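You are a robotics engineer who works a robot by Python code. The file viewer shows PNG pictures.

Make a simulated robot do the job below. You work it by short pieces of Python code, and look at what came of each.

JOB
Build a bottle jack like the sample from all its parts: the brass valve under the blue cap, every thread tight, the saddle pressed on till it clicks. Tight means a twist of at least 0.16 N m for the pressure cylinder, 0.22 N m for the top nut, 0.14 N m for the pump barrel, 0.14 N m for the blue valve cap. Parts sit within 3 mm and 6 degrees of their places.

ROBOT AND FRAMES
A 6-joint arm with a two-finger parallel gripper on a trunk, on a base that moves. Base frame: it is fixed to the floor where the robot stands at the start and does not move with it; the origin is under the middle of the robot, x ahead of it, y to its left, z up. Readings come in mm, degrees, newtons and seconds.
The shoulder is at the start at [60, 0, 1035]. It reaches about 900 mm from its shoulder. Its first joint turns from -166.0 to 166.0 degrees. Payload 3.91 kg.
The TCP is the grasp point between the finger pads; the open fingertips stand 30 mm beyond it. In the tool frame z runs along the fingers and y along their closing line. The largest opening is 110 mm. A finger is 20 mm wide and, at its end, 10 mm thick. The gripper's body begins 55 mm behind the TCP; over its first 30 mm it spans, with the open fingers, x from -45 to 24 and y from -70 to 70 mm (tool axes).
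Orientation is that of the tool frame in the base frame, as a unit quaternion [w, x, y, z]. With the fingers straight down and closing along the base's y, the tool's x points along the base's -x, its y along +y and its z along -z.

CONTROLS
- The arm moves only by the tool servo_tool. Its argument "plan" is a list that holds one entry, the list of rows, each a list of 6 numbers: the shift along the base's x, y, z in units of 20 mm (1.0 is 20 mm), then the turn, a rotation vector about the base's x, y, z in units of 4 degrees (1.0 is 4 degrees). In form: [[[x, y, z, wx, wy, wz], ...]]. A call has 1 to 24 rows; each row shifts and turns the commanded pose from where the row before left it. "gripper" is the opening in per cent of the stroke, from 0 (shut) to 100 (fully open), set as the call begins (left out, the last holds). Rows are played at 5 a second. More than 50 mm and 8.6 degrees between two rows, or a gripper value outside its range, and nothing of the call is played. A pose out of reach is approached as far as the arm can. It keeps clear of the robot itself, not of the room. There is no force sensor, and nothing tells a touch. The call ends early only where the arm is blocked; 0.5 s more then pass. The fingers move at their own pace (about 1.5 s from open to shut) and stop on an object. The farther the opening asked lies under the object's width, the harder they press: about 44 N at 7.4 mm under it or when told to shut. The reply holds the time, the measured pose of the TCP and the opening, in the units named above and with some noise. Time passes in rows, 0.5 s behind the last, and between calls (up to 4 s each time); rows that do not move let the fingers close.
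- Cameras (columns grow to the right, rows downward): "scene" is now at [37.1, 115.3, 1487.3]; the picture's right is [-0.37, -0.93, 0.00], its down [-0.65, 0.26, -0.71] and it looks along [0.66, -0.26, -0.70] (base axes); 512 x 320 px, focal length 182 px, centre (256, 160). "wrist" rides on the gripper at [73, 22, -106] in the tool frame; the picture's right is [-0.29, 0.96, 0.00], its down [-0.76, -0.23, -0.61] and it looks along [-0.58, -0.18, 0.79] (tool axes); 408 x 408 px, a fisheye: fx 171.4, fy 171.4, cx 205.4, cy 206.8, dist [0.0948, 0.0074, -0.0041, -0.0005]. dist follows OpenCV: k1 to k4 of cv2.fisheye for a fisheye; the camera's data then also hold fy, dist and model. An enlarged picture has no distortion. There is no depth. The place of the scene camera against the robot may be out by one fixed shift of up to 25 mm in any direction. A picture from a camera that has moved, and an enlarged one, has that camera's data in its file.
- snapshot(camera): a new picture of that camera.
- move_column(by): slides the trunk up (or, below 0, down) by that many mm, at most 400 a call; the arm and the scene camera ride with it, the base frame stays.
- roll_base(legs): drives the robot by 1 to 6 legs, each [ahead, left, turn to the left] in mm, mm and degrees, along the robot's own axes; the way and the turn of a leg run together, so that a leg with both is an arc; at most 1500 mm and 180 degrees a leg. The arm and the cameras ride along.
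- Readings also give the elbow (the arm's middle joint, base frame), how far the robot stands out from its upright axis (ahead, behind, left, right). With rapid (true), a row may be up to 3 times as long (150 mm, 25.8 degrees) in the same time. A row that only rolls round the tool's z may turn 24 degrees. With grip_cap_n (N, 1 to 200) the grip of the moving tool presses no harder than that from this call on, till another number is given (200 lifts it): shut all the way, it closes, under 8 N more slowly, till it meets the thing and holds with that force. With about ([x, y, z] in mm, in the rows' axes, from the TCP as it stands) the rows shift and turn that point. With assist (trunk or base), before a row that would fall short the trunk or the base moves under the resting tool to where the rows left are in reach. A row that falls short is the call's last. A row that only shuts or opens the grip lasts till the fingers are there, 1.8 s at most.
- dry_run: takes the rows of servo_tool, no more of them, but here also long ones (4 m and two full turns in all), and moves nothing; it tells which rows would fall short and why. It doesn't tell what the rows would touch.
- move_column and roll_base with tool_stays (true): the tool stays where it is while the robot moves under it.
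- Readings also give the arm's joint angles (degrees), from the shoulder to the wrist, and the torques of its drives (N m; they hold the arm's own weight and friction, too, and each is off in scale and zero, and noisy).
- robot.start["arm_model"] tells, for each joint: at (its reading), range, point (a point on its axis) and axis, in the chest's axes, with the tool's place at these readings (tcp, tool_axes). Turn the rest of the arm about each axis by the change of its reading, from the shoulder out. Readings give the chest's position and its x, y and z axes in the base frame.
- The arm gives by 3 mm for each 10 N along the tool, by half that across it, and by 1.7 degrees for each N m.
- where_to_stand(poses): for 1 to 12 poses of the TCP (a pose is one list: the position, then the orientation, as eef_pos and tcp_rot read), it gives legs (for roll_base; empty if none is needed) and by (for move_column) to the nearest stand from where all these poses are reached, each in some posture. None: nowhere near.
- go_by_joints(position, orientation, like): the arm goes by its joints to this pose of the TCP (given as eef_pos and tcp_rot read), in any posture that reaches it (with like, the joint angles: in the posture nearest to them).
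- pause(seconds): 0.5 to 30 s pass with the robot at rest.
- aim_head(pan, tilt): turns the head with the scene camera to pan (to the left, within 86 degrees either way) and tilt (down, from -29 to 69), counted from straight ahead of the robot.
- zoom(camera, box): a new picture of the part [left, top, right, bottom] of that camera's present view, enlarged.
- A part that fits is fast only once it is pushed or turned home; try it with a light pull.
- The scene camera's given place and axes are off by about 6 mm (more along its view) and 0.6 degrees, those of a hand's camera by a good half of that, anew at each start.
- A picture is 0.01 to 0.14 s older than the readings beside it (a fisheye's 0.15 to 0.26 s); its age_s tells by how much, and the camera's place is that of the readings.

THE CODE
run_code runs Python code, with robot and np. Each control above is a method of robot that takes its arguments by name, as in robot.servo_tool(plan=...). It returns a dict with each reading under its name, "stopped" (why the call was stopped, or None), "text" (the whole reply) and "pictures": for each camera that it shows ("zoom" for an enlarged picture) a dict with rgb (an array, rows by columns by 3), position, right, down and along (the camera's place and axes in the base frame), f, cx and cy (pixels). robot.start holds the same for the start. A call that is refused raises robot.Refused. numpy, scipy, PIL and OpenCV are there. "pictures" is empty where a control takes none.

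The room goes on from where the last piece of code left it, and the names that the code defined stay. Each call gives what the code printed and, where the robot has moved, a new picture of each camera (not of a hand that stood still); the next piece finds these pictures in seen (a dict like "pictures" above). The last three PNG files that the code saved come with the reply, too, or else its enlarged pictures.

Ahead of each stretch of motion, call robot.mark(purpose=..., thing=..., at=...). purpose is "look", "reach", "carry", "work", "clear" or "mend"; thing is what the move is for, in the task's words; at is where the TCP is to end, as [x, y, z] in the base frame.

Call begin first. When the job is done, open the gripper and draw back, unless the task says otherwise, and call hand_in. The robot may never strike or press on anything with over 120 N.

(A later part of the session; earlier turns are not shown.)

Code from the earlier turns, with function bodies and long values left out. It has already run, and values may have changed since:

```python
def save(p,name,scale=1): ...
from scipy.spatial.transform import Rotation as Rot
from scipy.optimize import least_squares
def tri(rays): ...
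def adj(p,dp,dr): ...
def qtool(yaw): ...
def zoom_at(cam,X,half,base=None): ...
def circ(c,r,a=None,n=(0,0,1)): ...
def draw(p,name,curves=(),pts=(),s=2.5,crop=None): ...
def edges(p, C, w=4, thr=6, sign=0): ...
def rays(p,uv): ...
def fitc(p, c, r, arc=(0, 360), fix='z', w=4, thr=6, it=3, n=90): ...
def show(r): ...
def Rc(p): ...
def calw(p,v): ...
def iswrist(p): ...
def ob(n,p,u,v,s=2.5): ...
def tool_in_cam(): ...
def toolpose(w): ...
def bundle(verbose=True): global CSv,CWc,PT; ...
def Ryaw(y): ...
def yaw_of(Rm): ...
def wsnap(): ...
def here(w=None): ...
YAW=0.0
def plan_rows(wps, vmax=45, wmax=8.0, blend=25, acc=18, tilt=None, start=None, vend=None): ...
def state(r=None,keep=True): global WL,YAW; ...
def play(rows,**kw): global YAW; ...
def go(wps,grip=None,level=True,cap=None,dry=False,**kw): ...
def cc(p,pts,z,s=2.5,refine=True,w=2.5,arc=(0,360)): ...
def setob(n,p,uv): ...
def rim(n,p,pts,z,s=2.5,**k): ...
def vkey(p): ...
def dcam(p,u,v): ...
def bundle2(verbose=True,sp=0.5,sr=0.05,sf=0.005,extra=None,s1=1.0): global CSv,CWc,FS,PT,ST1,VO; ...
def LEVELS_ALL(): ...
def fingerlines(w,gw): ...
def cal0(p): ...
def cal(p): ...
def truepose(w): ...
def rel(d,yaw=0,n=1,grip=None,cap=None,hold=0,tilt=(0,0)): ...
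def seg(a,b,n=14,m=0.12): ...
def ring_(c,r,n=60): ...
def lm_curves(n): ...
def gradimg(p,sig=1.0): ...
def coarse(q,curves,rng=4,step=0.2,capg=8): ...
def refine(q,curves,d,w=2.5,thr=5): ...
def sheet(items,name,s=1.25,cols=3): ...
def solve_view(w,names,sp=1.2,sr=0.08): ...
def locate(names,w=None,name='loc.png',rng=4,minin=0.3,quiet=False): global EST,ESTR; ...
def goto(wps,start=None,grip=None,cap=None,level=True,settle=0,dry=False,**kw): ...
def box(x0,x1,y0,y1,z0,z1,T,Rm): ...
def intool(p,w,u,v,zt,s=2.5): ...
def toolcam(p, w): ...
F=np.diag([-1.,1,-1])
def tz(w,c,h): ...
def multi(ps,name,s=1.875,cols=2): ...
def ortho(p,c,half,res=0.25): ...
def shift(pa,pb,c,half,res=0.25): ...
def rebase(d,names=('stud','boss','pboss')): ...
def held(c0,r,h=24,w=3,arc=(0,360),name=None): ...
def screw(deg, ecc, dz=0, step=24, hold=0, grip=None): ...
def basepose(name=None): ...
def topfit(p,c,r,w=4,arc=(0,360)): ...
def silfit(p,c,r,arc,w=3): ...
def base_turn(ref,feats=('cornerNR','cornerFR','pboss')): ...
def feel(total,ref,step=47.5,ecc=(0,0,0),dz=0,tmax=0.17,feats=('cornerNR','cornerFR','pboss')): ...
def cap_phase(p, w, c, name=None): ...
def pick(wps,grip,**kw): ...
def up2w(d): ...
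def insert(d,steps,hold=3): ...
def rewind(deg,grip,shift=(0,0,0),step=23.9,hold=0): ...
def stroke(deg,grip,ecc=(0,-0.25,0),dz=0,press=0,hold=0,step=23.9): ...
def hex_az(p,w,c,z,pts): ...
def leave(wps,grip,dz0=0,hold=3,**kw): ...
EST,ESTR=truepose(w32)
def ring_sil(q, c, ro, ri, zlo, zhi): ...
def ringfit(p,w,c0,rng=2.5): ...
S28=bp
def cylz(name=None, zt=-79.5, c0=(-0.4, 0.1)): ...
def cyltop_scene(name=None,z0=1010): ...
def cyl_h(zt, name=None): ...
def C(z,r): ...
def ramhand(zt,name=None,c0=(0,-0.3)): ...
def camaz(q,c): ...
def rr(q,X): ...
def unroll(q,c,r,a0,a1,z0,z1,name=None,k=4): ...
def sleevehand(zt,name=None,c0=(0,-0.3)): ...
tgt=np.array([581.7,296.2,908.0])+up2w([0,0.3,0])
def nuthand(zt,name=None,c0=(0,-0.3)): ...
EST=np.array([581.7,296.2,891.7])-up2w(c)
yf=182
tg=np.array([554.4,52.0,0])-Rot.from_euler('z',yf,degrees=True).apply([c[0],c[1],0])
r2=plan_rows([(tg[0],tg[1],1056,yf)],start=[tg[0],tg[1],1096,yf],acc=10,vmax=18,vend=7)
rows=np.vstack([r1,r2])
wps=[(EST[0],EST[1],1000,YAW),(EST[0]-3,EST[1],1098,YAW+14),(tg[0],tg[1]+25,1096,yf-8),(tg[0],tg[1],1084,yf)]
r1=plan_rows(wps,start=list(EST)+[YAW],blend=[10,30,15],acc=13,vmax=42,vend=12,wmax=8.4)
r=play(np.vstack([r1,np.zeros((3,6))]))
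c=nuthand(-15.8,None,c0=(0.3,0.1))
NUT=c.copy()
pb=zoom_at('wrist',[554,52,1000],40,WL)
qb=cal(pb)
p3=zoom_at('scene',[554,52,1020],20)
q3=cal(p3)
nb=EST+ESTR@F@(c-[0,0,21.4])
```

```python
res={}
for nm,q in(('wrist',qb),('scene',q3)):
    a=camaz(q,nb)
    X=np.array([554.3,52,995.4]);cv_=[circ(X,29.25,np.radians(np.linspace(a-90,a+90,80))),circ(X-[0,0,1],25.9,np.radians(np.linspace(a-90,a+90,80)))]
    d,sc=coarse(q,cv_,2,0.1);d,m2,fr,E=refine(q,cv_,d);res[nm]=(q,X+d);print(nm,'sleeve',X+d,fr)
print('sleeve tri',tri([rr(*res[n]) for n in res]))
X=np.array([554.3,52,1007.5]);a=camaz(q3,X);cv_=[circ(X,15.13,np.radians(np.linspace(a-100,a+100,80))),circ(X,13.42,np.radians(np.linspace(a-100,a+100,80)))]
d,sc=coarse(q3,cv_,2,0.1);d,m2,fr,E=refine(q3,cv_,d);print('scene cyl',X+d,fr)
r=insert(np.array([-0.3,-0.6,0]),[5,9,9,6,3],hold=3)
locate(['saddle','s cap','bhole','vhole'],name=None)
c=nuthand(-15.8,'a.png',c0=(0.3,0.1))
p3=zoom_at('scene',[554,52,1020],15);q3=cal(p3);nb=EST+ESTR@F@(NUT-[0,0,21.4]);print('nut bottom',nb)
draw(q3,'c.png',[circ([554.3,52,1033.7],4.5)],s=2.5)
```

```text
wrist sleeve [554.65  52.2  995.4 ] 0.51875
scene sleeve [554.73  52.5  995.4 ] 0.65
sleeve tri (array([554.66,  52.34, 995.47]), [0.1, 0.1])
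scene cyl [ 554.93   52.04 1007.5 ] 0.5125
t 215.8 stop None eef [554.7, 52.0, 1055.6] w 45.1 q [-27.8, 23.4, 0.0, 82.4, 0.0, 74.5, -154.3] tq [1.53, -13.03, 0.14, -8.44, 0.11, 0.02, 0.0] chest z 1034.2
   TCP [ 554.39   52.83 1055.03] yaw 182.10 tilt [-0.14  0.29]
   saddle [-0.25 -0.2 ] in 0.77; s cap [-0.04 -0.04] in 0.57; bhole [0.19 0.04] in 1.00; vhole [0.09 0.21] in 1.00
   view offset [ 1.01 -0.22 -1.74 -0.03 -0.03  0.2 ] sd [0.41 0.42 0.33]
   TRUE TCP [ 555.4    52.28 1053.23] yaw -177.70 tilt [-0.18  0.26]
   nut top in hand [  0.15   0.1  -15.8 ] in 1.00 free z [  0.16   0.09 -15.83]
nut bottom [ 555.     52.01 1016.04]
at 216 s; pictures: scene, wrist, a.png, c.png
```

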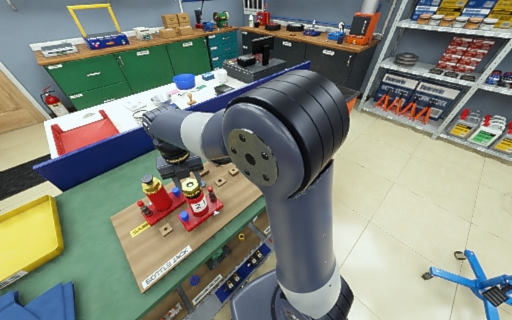

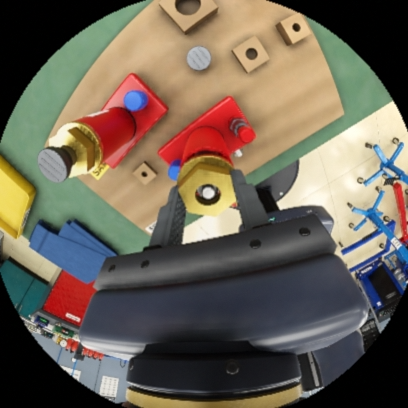

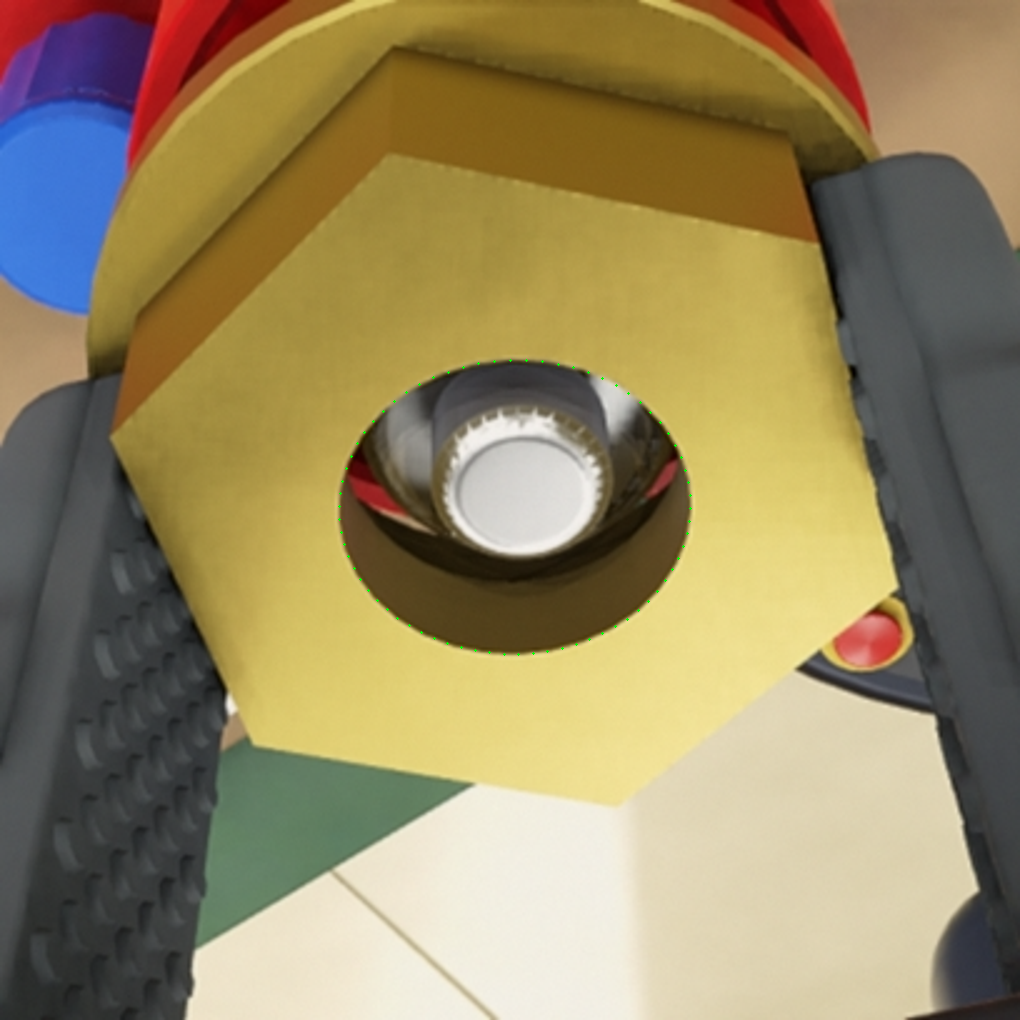

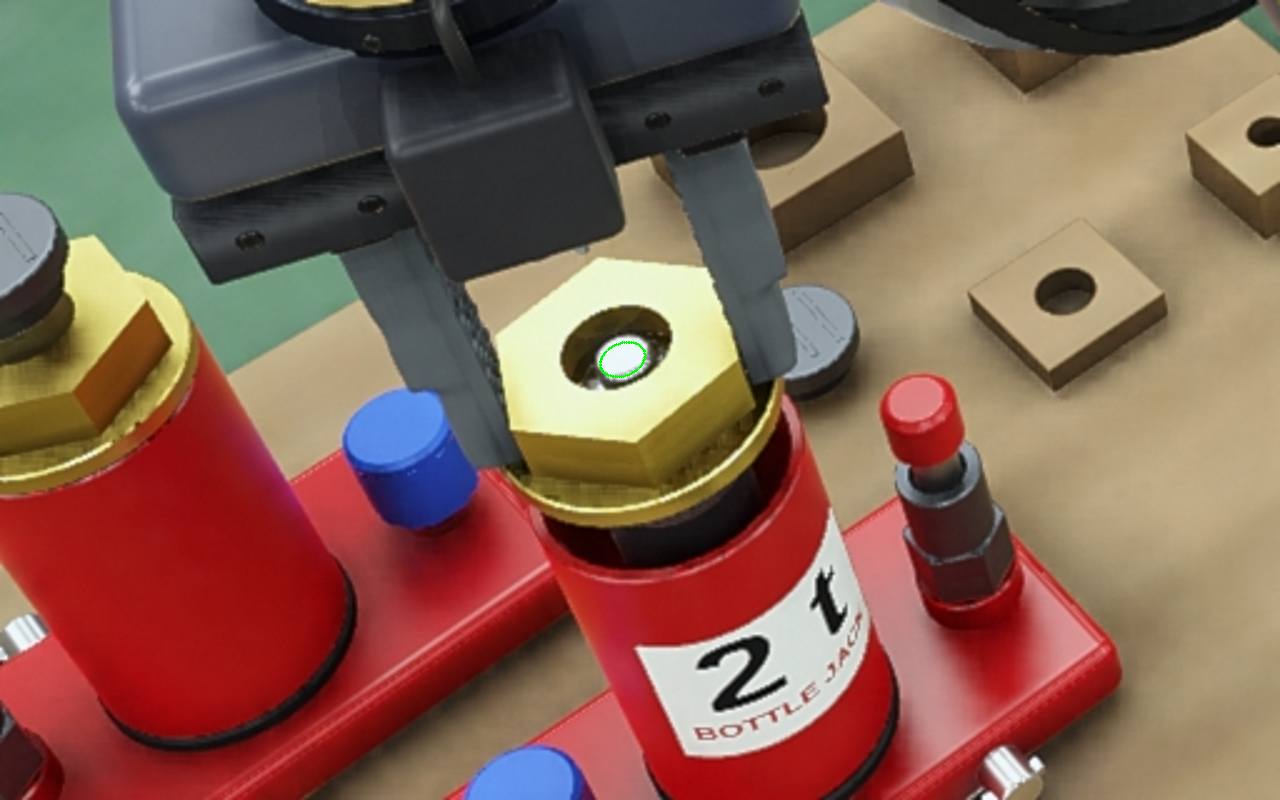

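```python
p=tz(WL,[0,0,17],16);qt=toolcam(p,WL)
cp,rp,e,m=fitc(qt,np.array([0.6,0.6,-19.5]),4.45,fix='z',w=8);print('pin in hand',cp,rp,m)
ch,rh,e,m=fitc(qt,np.array([0.15,0.1,-15.8]),11.2,fix='z',w=4);print('hole',ch,rh,m)
draw(qt,'a.png',[circ(cp,rp),circ(ch,rh)],s=2)
qw=cal(p);Pw=EST+ESTR@F@cp;Hw=EST+ESTR@F@ch
cs1,r1_,e,m=fitc(q3,np.array([554.5,52,1033.7]),4.9,fix='z',w=3);print('scene pin',cs1,r1_,m)
cs2,r2_,e,m=fitc(q3,np.array([555,52,1037.4]),11.2,fix='z',w=3);print('scene hole',cs2,r2_,m)
print('pin',tri([rr(qw,Pw),rr(q3,cs1)]),'hole',tri([rr(qw,Hw),rr(q3,cs2)]))
```

```text
pin in hand [  0.91   0.44 -19.5 ] 5.078300490643693 0.04281133669333759
hole [  0.18   0.12 -15.8 ] 11.2269569049044 0.019039118732959714
scene pin [ 555.29   51.98 1033.7 ] 5.225737960821425 0.05934559779448367
scene hole [ 554.67   52.34 1037.4 ] 11.065705261759609 0.05261505987222126
pin (array([ 554.76,   51.78, 1034.29]), [0.1, 0.1]) hole (array([ 554.92,   52.27, 1037.1 ]), [0.1, 0.1])
at 216 s; pictures: a.png
```

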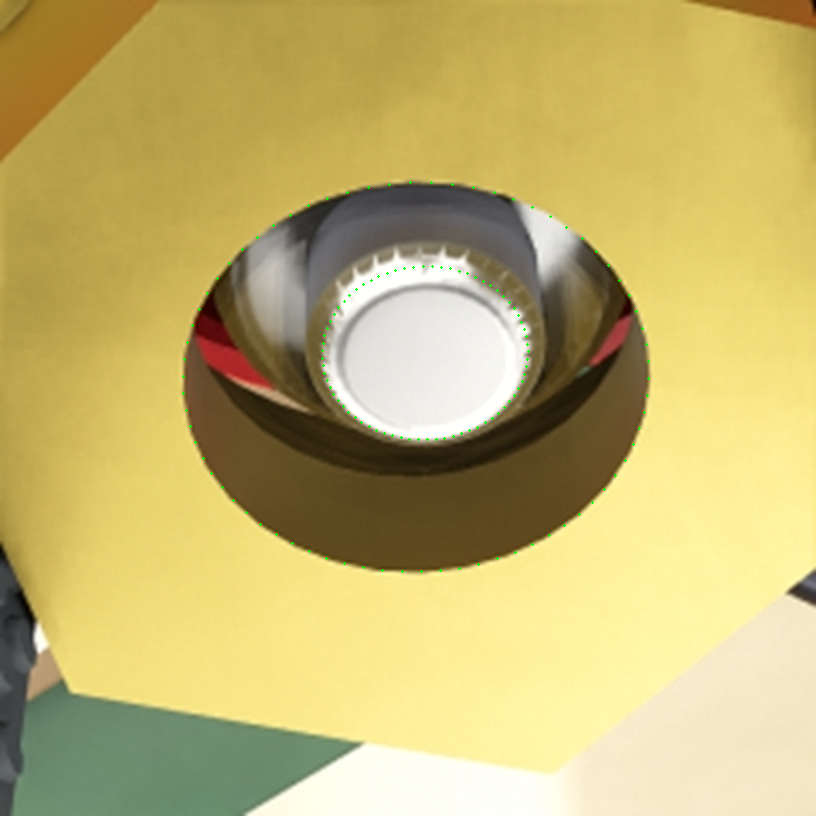

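```python
r=insert(np.array([-0.2,-0.3,0]),[3,3,3,3],hold=1)
if r['joint torques'][1]<-12:
    r=insert(np.zeros(3),[3,3],hold=2)
locate(['saddle','s cap','bhole','vhole'],name=None)
c=nuthand(-15.8,'a.png',c0=(0.2,0.1))
p3=zoom_at('scene',[590,110,1000],40);save(p3,'c.png',2.5);nb=EST+ESTR@F@(NUT-[0,0,21.4]);print('nut bottom',nb)
mv,S29=base_turn(S28,('cornerNL','cornerNR'));print('base',mv)
```

```text
t 217.1 stop None eef [554.7, 51.5, 1043.1] w 45.1 q [-27.8, 24.0, 0.0, 83.8, 0.0, 72.4, -154.2] tq [1.93, -12.36, -0.04, -7.77, 0.12, -0.02, -0.02] chest z 1034.2
   TCP [ 553.88   52.88 1041.  ] yaw 182.05 tilt [-0.26  0.15]
t 218.0 stop None eef [553.3, 52.9, 1040.8] w 45.1 q [-27.8, 24.3, 0.0, 84.0, -0.1, 72.0, -154.2] tq [1.87, -9.84, 0.01, -5.71, 0.02, -0.15, 0.01] chest z 1034.4
   TCP [ 552.6    53.41 1037.79] yaw 182.13 tilt [-0.3   0.23]
   saddle [-0.27 -0.14] in 0.78; s cap [-0.03  0.02] in 0.62; bhole [0.12 0.01] in 1.00; vhole [0.14 0.11] in 1.00
   view offset [ 2.47 -1.02  0.23 -0.02 -0.02  0.17] sd [0.37 0.38 0.28]
   TRUE TCP [ 555.06   52.12 1037.99] yaw -177.70 tilt [-0.32  0.21]
   nut top in hand [  2.24  -0.29 -15.8 ] in 0.48 free z [  2.33  -0.34 -15.9 ]
nut bottom [ 554.68   51.76 1000.8 ]
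base 1.1560817659654976
at 218 s; pictures: scene, wrist, a.png, c.png
```

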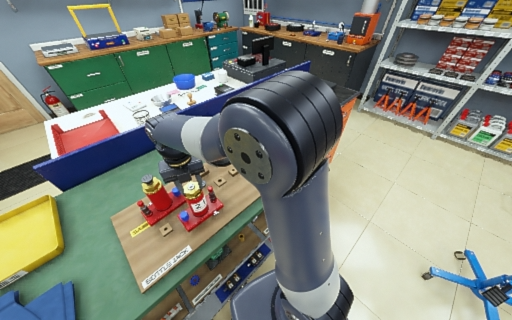

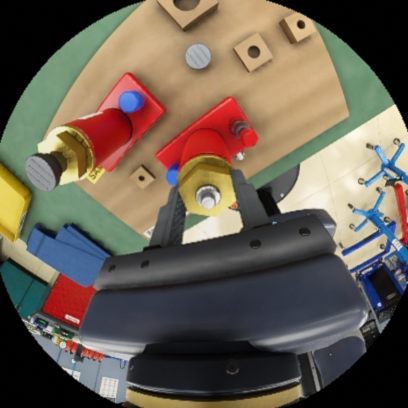

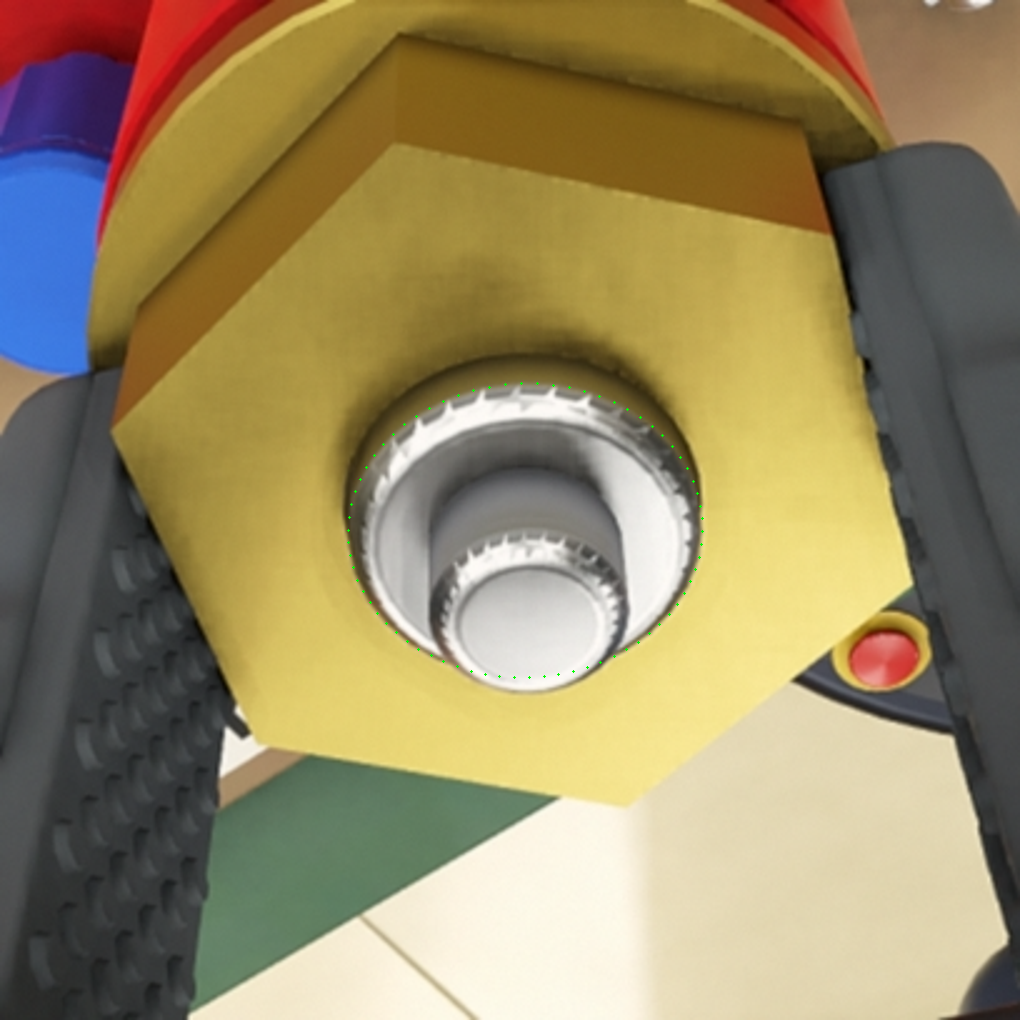

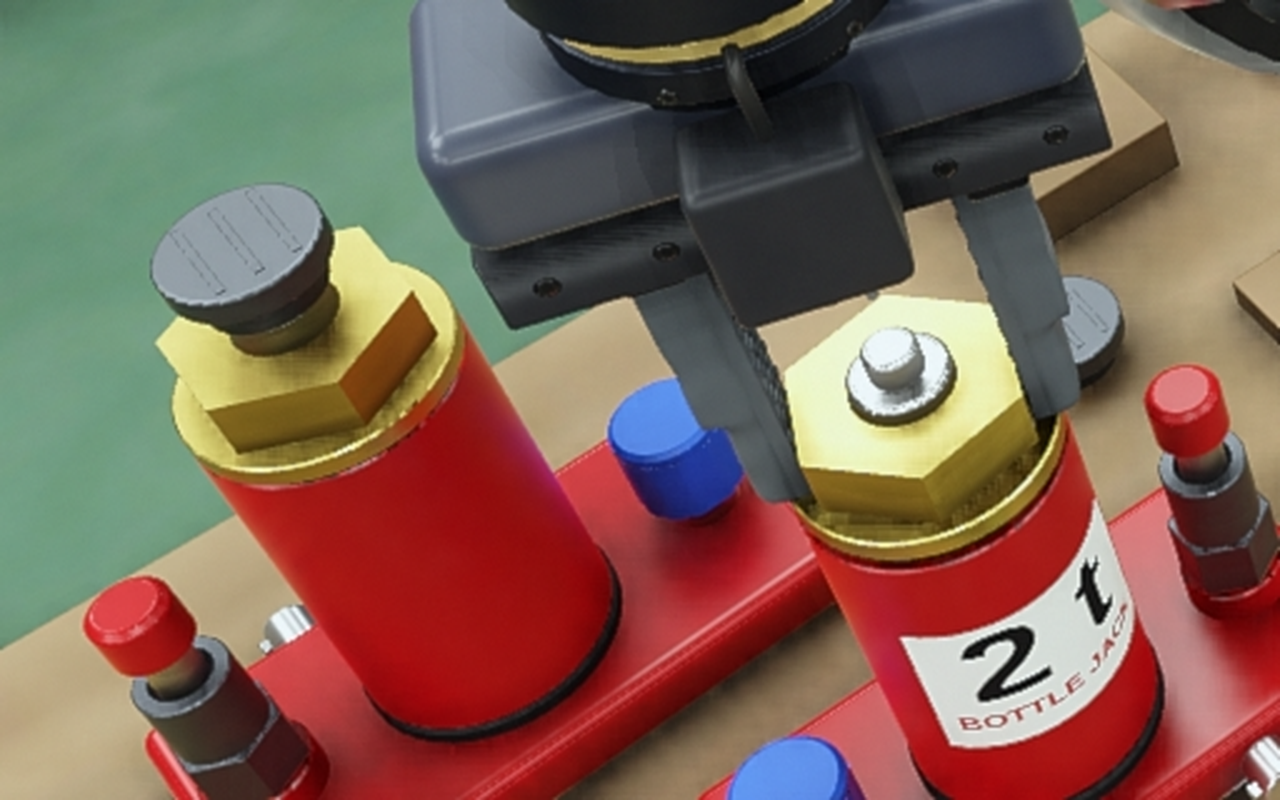

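```python
robot.mark(purpose='work',thing='top nut',at=[554.7,52.1,1036.5])
ECC=(-0.2,0.1,0)
r=screw(47.8,ECC,dz=-0.6,step=23.9)
mv,p=base_turn(S29,('cornerNL','cornerNR'));print('base',mv)
if mv<0.8 and abs(r['joint torques'][6])<0.2:
    r=screw(262.2,ECC,dz=-1.0,step=23.9,hold=3)
    mv,p=base_turn(S29,('cornerNL','cornerNR'));print('base',mv)
    locate(['saddle','s cap','vhole','bhole'],name=None)
def pinhand(zt,name=None):
    return ramhand(zt,name,c0=(0.2,0.1))
def nutgap(name=None):
    # pin top and the nut's hex top in the hand frame; both are on the stack's axis
    p=tz(WL,[0,0,15],32);qt=toolcam(p,WL);zp=1034.2-EST[2]
    return p,qt
p3=zoom_at('scene',[590,110,1000],40);save(p3,'c.png',2.5);print('nut bottom',EST[2]-37.2)
```

```text
t 218.9 stop None eef [553.3, 52.6, 1040.6] w 45.1 q [-27.7, 24.3, 0.0, 84.0, 0.1, 72.0, -106.6] tq [1.71, -9.71, 0.17, -5.75, 0.03, -0.22, 0.08] chest z 1034.2
   TCP [ 554.71   53.04 1039.  ] yaw 134.34 tilt [-0.16  0.32]
base 0.0753727086165664
t 221.7 stop None eef [554.7, 53.3, 1038.6] w 45.1 q [-28.0, 24.3, 0.0, 84.2, -0.3, 71.5, 156.1] tq [1.8, -9.62, 0.05, -6.04, 0.05, -0.21, 0.06] chest z 1034.3
   TCP [ 553.13   52.99 1037.33] yaw -128.00 tilt [-0.36 -0.04]
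base 0.08491409528788506
   saddle [-0.32 -0.14] in 0.62; s cap [-0.03 -0.08] in 0.62; vhole [0.14 0.22] in 1.00; bhole [0.1  0.01] in 1.00
   view offset [ 1.35  0.14 -0.68 -0.01 -0.02  0.2 ] sd [0.37 0.34 0.26]
   TRUE TCP [ 554.7    52.89 1036.64] yaw -127.80 tilt [-0.36 -0.06]
nut bottom 999.4390437175541
at 222 s; pictures: scene, wrist, c.png
```

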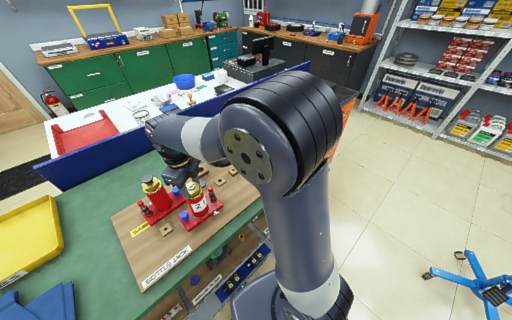

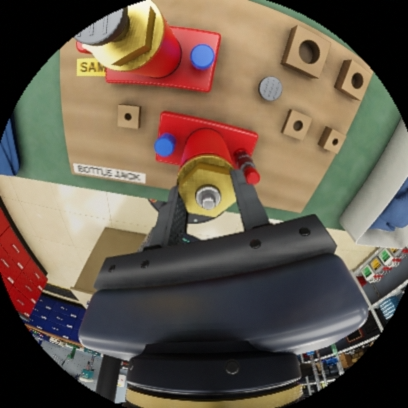

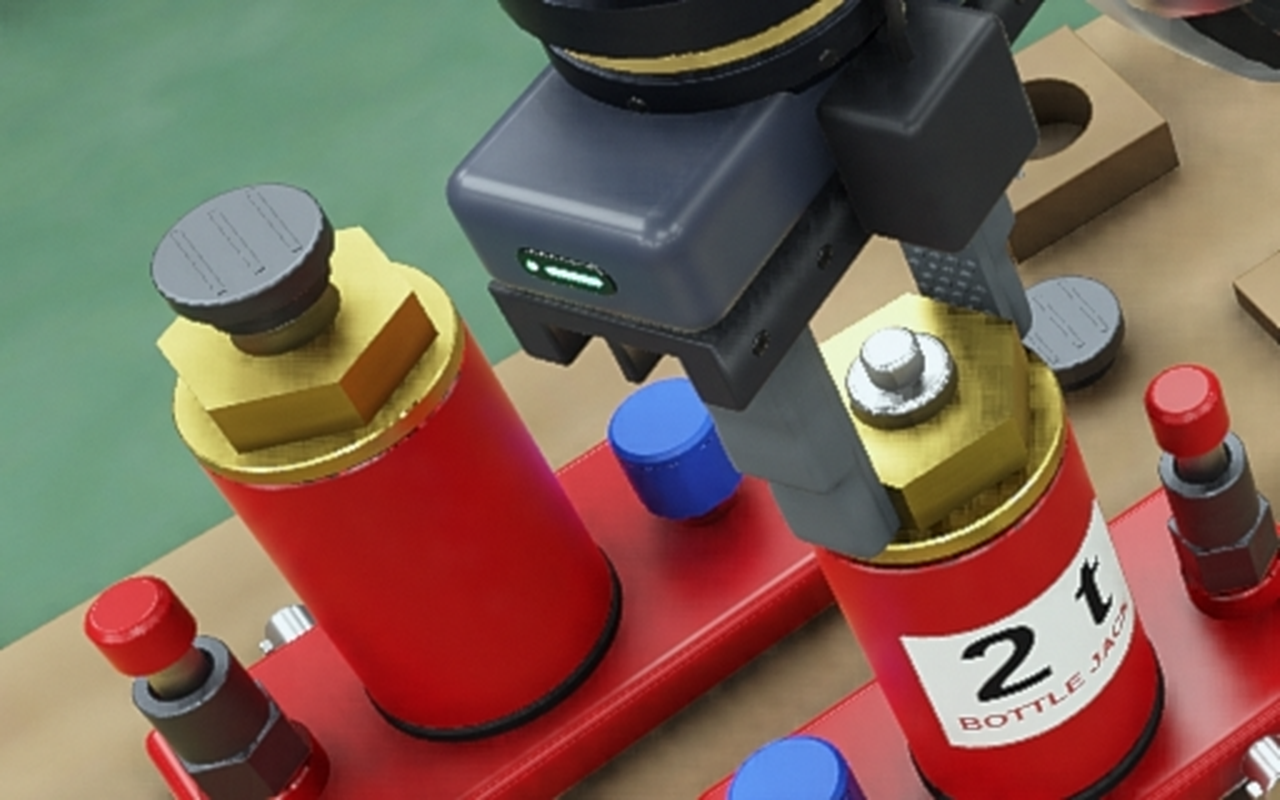

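```python
def rewind_hex(deg,up,shift=(0,0,0),hold=2):
    n=int(np.ceil(deg/23.9));rows=np.zeros((2+n+hold,6));rows[0,2]=up/20;rows[2:2+n,5]=deg/n/4;rows[2:2+n,:3]=np.array(shift)/20/n
    r=play(rows,gripper=62/1.1);state(r);return r
def hexhand(zt,name=None):
    # hex top in the hand frame: centre, height and heading from its six edges
    p=tz(WL,[0,0,-zt],32);qt=toolcam(p,WL)
    def curves(v):
        P=[np.array([v[0]+26.05*np.cos(np.radians(v[3]+60*k)),v[1]+26.05*np.sin(np.radians(v[3]+60*k)),v[2]]) for k in range(7)]
        return [P[k]+np.linspace(0.1,0.9,20)[:,None]*(P[k+1]-P[k]) for k in range(6)]
    best=None
    for a in np.arange(-4,4.1,1):
        for dz in(-1.5,0,1.5):
            v=np.array([0,0,zt+dz,a]);d,sc=coarse(qt,curves(v),2,0.25)
            if best is None or sc>best[0]: best=(sc,v+np.r_[d,0])
    v=best[1]
    for w_ in(3,2):
        E=[edges(qt,C,w_,6)[0] for C in curves(v)];o=qt['position']
        def f(v):
            out=[]
            for k,e in enumerate(E):
                if len(e)==0: continue
                D=rays(qt,e);X=o+D*((v[2]-o[2])/D[:,2])[:,None];n=np.radians(v[3]+60*k+30)
                out.append((X[:,0]-v[0])*np.cos(n)+(X[:,1]-v[1])*np.sin(n)-26.05*np.cos(np.pi/6))
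            return np.concatenate(out)
        s=least_squares(f,v,loss='cauchy',f_scale=0.15);v=s.x
    if name: draw(qt,name,curves(v),s=2)
    print('   hex in hand',v.round(2),'med %.2f'%np.median(np.abs(s.fun)),'nut top z %.2f'%(EST[2]+v[2]));return v
v=hexhand(-15.8)
r=rewind_hex(300,3.4)
locate(['saddle','s cap','vhole','bhole'],name=None)
v=hexhand(-16,'a.png')
```

```text
hex in hand [  0.62  -0.07 -16.5   -0.05] med 0.02 nut top z 1020.14
t 225.3 stop None eef [554.9, 53.1, 1038.4] w 62.1 q [-27.9, 24.4, 0.0, 84.0, -0.4, 72.0, -143.7] tq [1.32, -11.8, -0.08, -7.25, 0.07, -0.03, 0.05] chest z 1034.2
   TCP [ 555.06   52.95 1037.66] yaw 171.92 tilt [-0.6   0.16]
   saddle [-0.29 -0.2 ] in 0.82; s cap [-0.07  0.09] in 0.67; vhole [0.22 0.1 ] in 1.00; bhole [ 0.12 -0.07] in 1.00
   view offset [-0.19 -0.9  -0.41 -0.    0.03  0.21] sd [0.38 0.38 0.3 ]
   TRUE TCP [ 554.71   51.78 1037.29] yaw 172.13 tilt [-0.6   0.19]
   hex in hand [  0.43  -0.28 -16.68   0.06] med 0.05 nut top z 1020.60
at 225 s; pictures: scene, wrist, a.png
```

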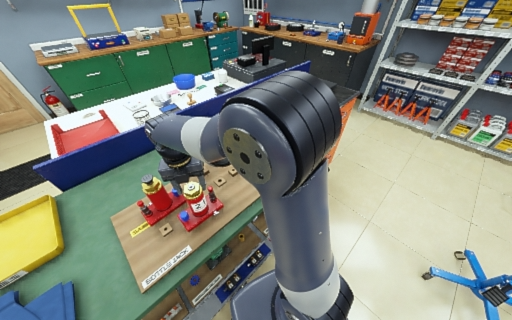

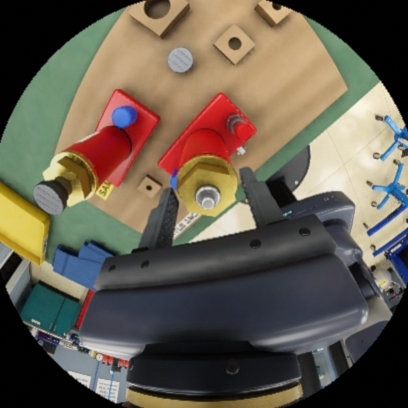

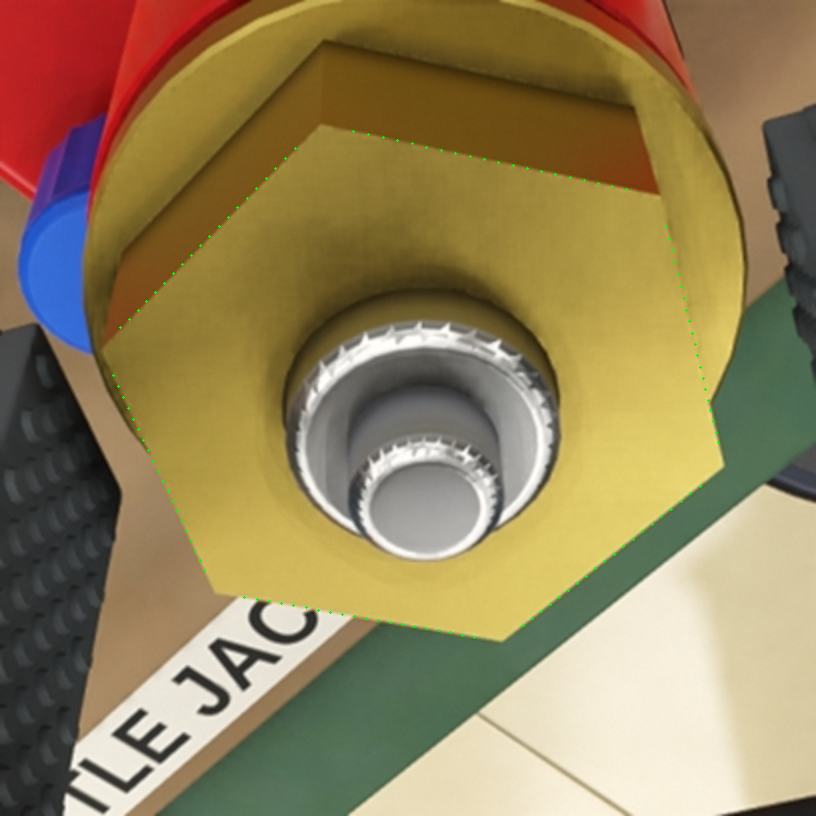

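```python
r=stroke(310,40,ecc=(-0.2,-0.1,0),dz=-1.3,press=1.5,hold=0)
mv,p=base_turn(S29,('cornerNL','cornerNR'));print('base',mv)
if mv<0.8 and abs(r['joint torques'][6])<0.17:
    r=rewind_hex(300,1.5)
    locate(['saddle','s cap','vhole','bhole'],name=None)
    v=hexhand(-16.5,'a.png')
p3=zoom_at('scene',[590,110,1000],40);save(p3,'c.png',2.5)
```

```text
t 229.2 stop None eef [554.3, 52.1, 1038.7] w 45.1 q [-27.9, 24.3, 0.0, 84.4, -0.2, 71.3, 165.9] tq [1.55, -10.14, 0.11, -6.62, 0.14, -0.01, 0.04] chest z 1034.3
   TCP [ 554.1    52.41 1037.24] yaw -137.83 tilt [-0.2  -0.06]
base 0.0964458771415978
t 232.6 stop None eef [555.9, 53.4, 1037.8] w 62.5 q [-27.8, 24.7, 0.0, 83.8, 0.0, 72.1, -134.1] tq [1.47, -12.22, 0.07, -7.1, 0.1, -0.05, 0.04] chest z 1034.2
   TCP [ 554.05   53.59 1036.47] yaw 161.97 tilt [-0.26  0.51]
   saddle [-0.3  -0.18] in 0.87; s cap [-0.12  0.04] in 0.60; vhole [0.09 0.19] in 0.73; bhole [0.11 0.  ] in 1.00
   view offset [ 1.38 -1.02 -0.36 -0.03 -0.02  0.1 ] sd [0.38 0.39 0.29]
   TRUE TCP [ 555.39   52.39 1036.06] yaw 162.07 tilt [-0.29  0.49]
   hex in hand [  0.89   0.88 -16.99   0.46] med 0.05 nut top z 1019.07
at 233 s; pictures: scene, wrist, a.png, c.png
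```

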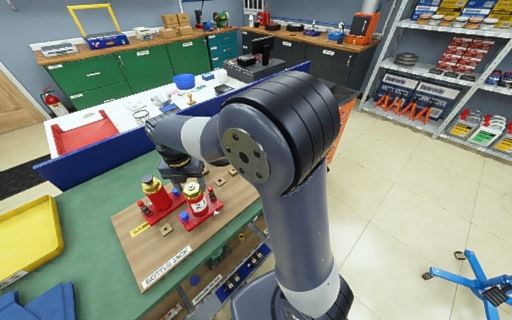

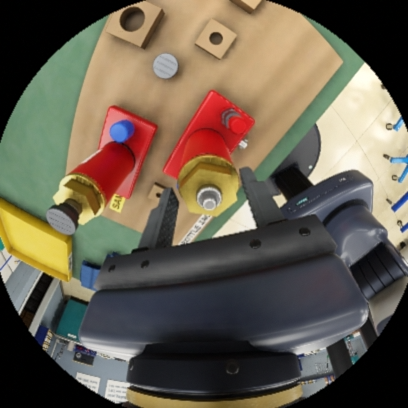

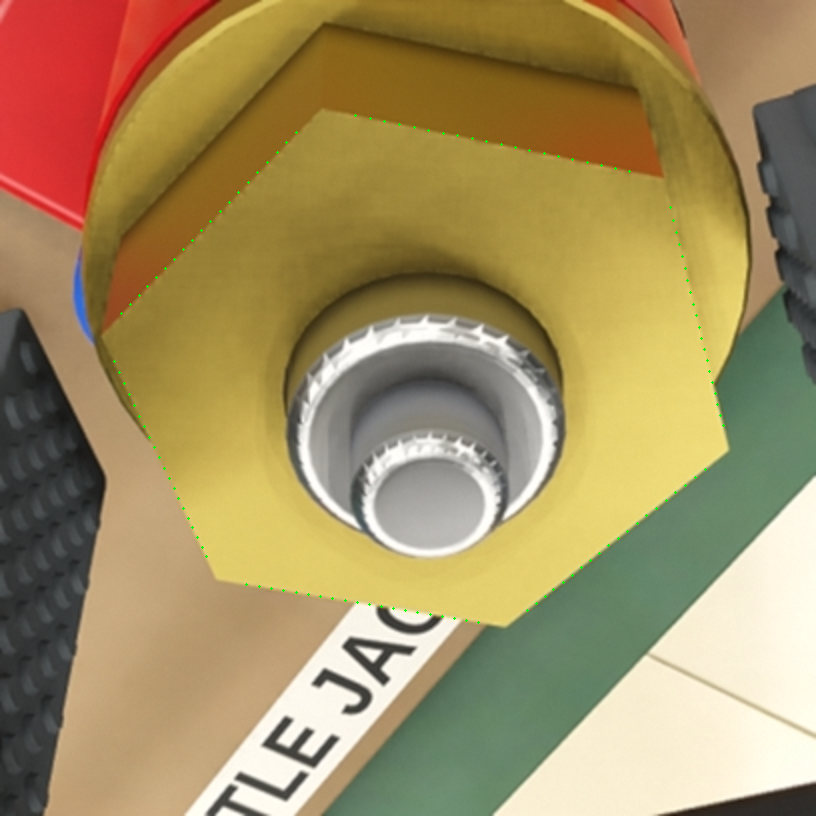

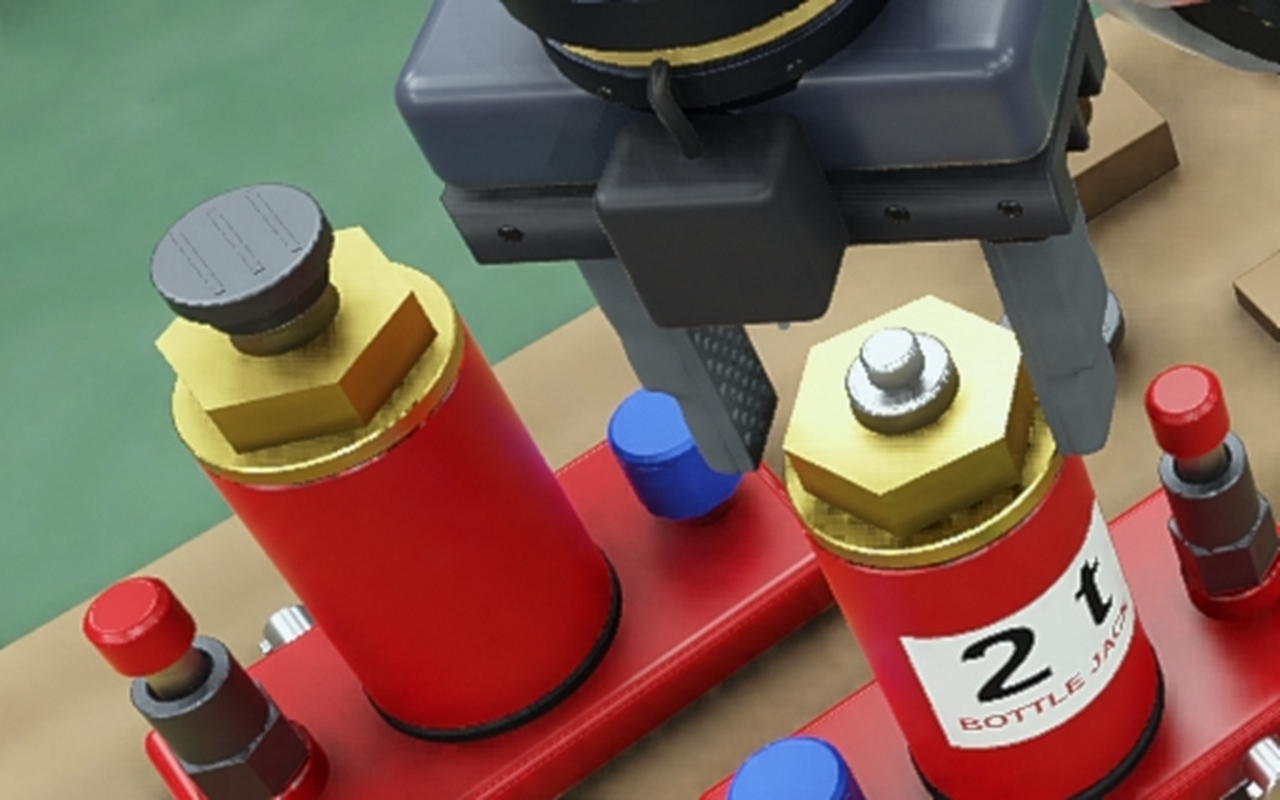

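```python
def stroke2(deg,grip,shift,ecc,dz,press,hold=0):
    n=int(np.ceil(deg/23.9));rows=np.zeros((3+n+hold,6));rows[0,:3]=np.array(shift)/20;rows[2,2]=-press/20;rows[3:3+n,5]=-deg/n/4;rows[3:3+n,2]=dz/20/n
    r=play(rows,gripper=grip/1.1,about=(Ryaw(YAW)@np.array(ecc,float)).round(3).tolist());state(r);return r
r=stroke2(300,40,up2w([0.4,0.5,-0.5]),(-0.3,-0.1,0),-1.3,1.5)
mv,p=base_turn(S29,('cornerNL','cornerNR'));print('base',mv)
if mv<0.8 and abs(r['joint torques'][6])<0.17:
    r=rewind_hex(240,1.5)
    locate(['saddle','s cap','vhole','bhole'],name=None)
    v=hexhand(-16.5,'a.png')
p3=zoom_at('scene',[590,110,1000],40);save(p3,'c.png',2.5)
```

```text
t 236.7 stop None eef [554.0, 51.6, 1035.9] w 45.3 q [-28.0, 24.3, 0.0, 84.6, -0.5, 71.1, 166.3] tq [1.6, -10.29, 0.02, -6.57, 0.02, -0.13, 0.07] chest z 1034.2
   TCP [ 552.65   52.61 1034.7 ] yaw -138.13 tilt [-0.46 -0.13]
base 0.049931253832112804
t 239.7 stop None eef [553.8, 52.0, 1035.4] w 62.3 q [-27.6, 24.4, 0.0, 84.6, 0.5, 71.1, -74.5] tq [1.77, -11.62, 0.08, -7.38, 0.08, -0.03, 0.05] chest z 1034.2
   TCP [ 553.32   53.9  1035.37] yaw 102.03 tilt [0.3  0.35]
   saddle [-0.19 -0.23] in 0.67; s cap [-0.04  0.08] in 0.52; vhole [-0.22 -0.01] in 0.28; bhole [0.62 0.11] in 1.00
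   view offset [-0.33 -1.98 -1.38 -0.01  0.02 -0.09] sd [0.48 0.52 0.48]
   TRUE TCP [ 553.07   51.9  1033.97] yaw 101.93 tilt [0.3  0.37]
   hex in hand [ -0.85  -0.91 -16.1    0.58] med 0.05 nut top z 1017.87
at 240 s; pictures: scene, wrist, a.png, c.png
```

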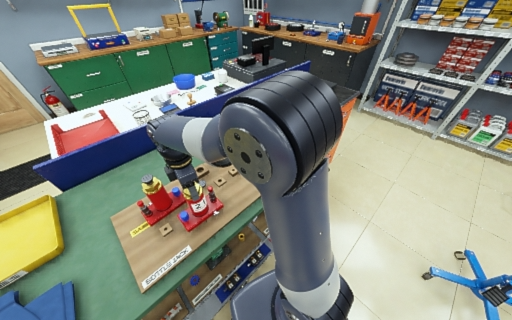

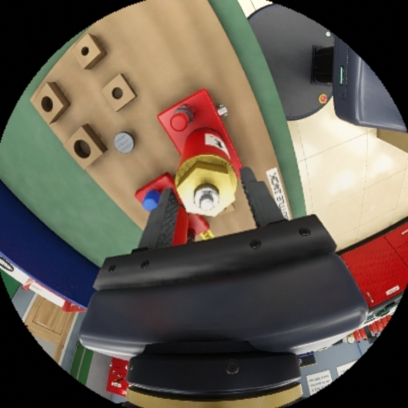

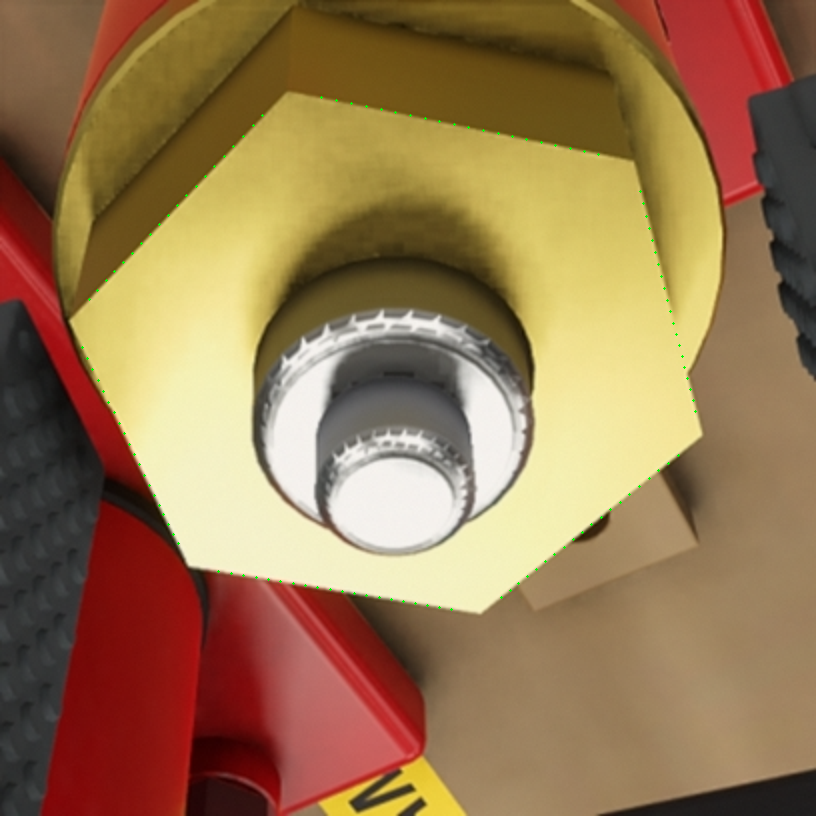

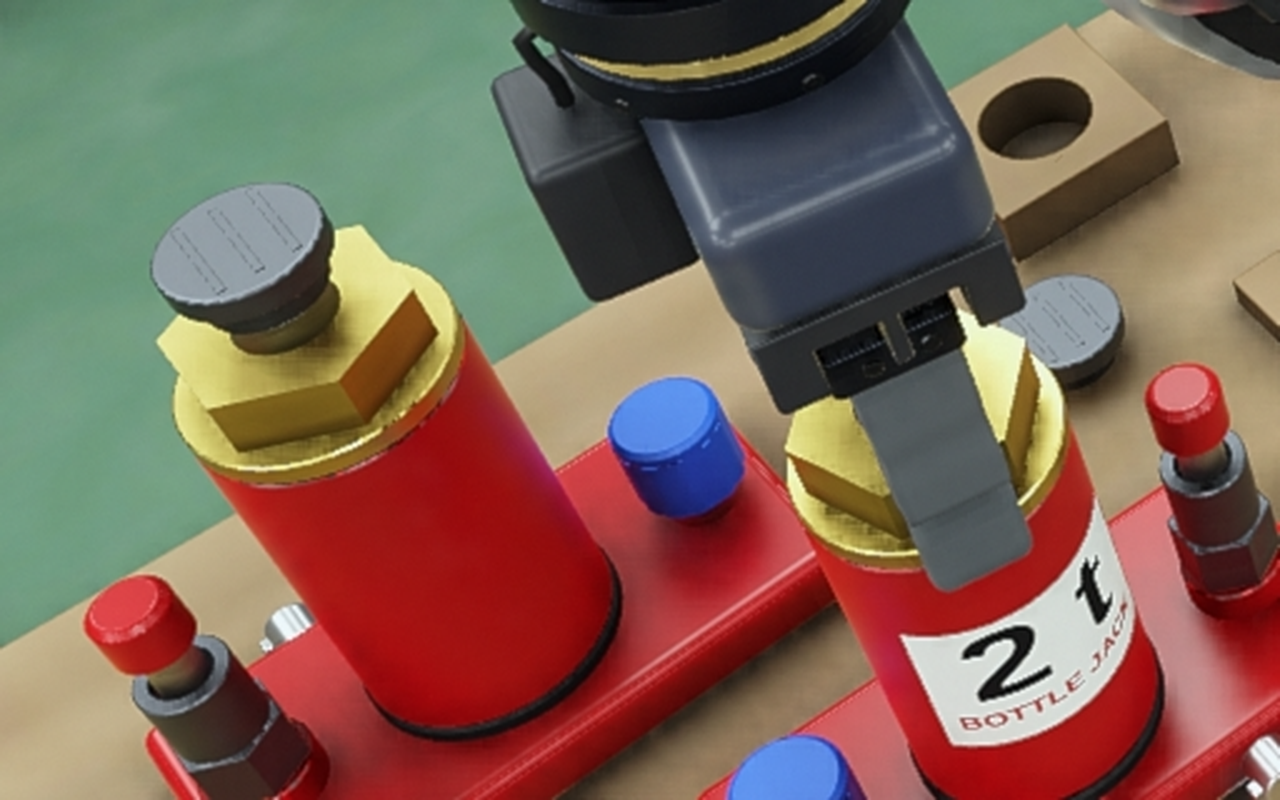

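```python
r=stroke2(119,38,up2w([-0.5,-0.5,0]),(-0.2,-0.1,0),-0.5,2.5)
mv,p=base_turn(S29,('cornerNL','cornerNR'));print('base',mv)
if mv<0.8 and abs(r['joint torques'][6])<0.14:
    d=feel(90,S29,step=15,ecc=(-0.2,-0.1,0),dz=-1.5,tmax=0.16,feats=('cornerNL','cornerNR'))
p3=zoom_at('scene',[590,110,1000],40);save(p3,'c.png',2.5)
```

```text
t 242.4 stop None eef [553.7, 52.2, 1034.4] w 44.8 q [-27.7, 24.2, 0.0, 85.0, 0.0, 70.2, 44.6] tq [1.63, -9.91, 0.02, -5.87, 0.15, -0.32, 0.04] chest z 1034.3
   TCP [ 554.27   51.66 1032.86] yaw -16.79 tilt [ 0.13 -0.5 ]
base 0.022762938853160403
turned 15 t 243.0 z 1034.4 q7 60.0 tq [1.05, -10.38, 0.07, -7.18, 0.35, -0.49, 0.08] base moved 0.08
turned 30 t 243.5 z 1034.3 q7 74.8 tq [1.19, -9.54, 0.04, -6.78, 0.45, -0.54, 0.08] base moved 0.04
turned 45 t 244.0 z 1034.3 q7 89.9 tq [1.41, -9.75, -0.15, -6.58, 0.57, -0.63, 0.12] base moved 0.05
turned 60 t 244.6 z 1034.3 q7 104.6 tq [1.41, -9.85, 0.03, -6.52, 0.57, -0.67, 0.29] base moved 0.06
   TCP [ 553.56   51.73 1032.76] yaw -76.34 tilt [-0.37 -0.46]
at 245 s; pictures: scene, wrist, c.png
```

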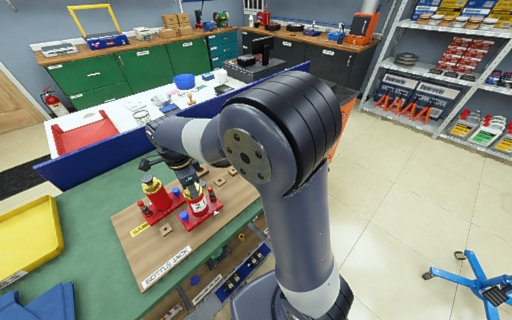

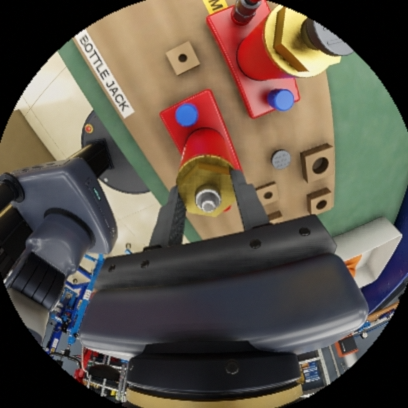

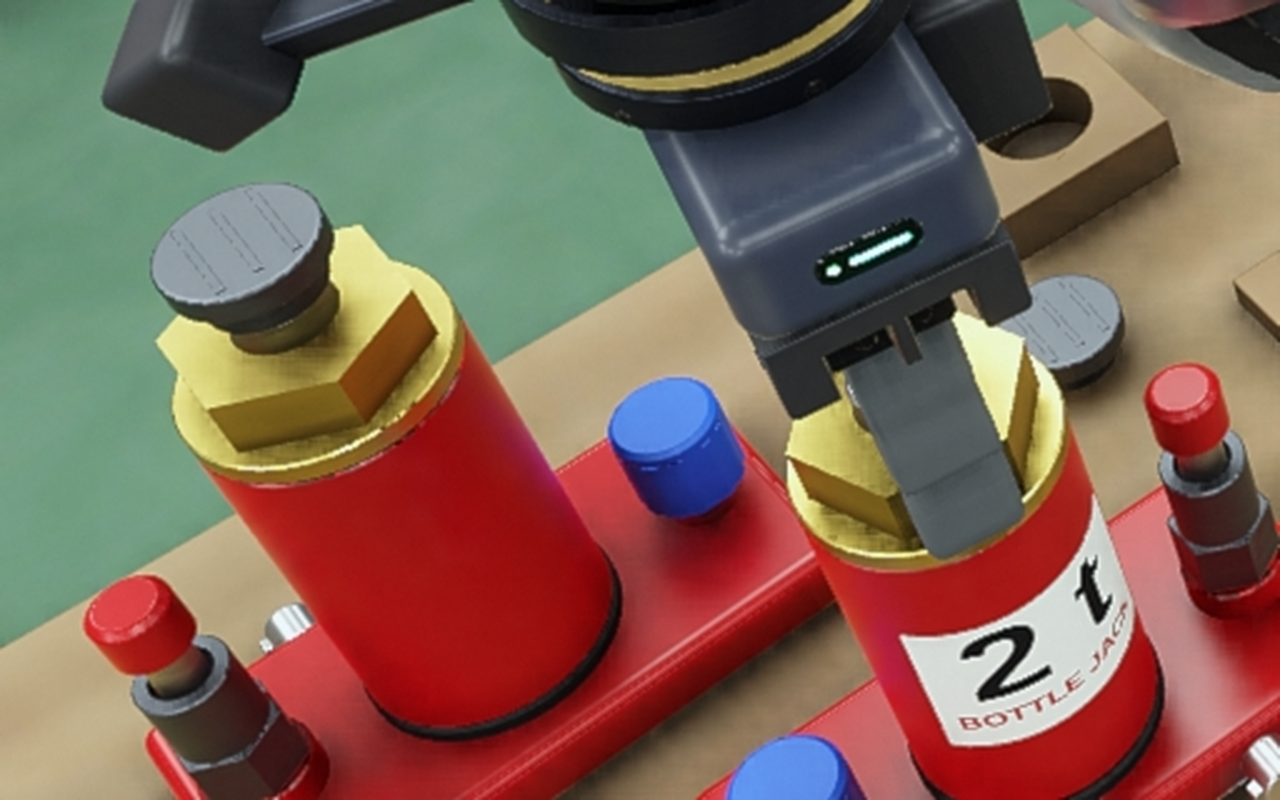

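```python
d=feel(16,S29,step=4,ecc=(-0.2,-0.1,0),dz=0,tmax=0.44,feats=('cornerNL','cornerNR'))
p3=zoom_at('scene',[590,110,1000],40);save(p3,'c.png',2.5)
```

```text
turned 4 t 245.2 z 1034.3 q7 108.6 tq [1.53, -9.42, -0.05, -6.73, 0.61, -0.39, 0.3] base moved 0.06
turned 8 t 245.6 z 1034.3 q7 112.3 tq [1.06, -9.76, -0.06, -6.28, 0.31, -0.78, 0.52] base moved 0.07
   TCP [ 553.4    52.28 1032.96] yaw -84.10 tilt [-0.5  -0.36]
at 246 s; pictures: scene, wrist, c.png
```

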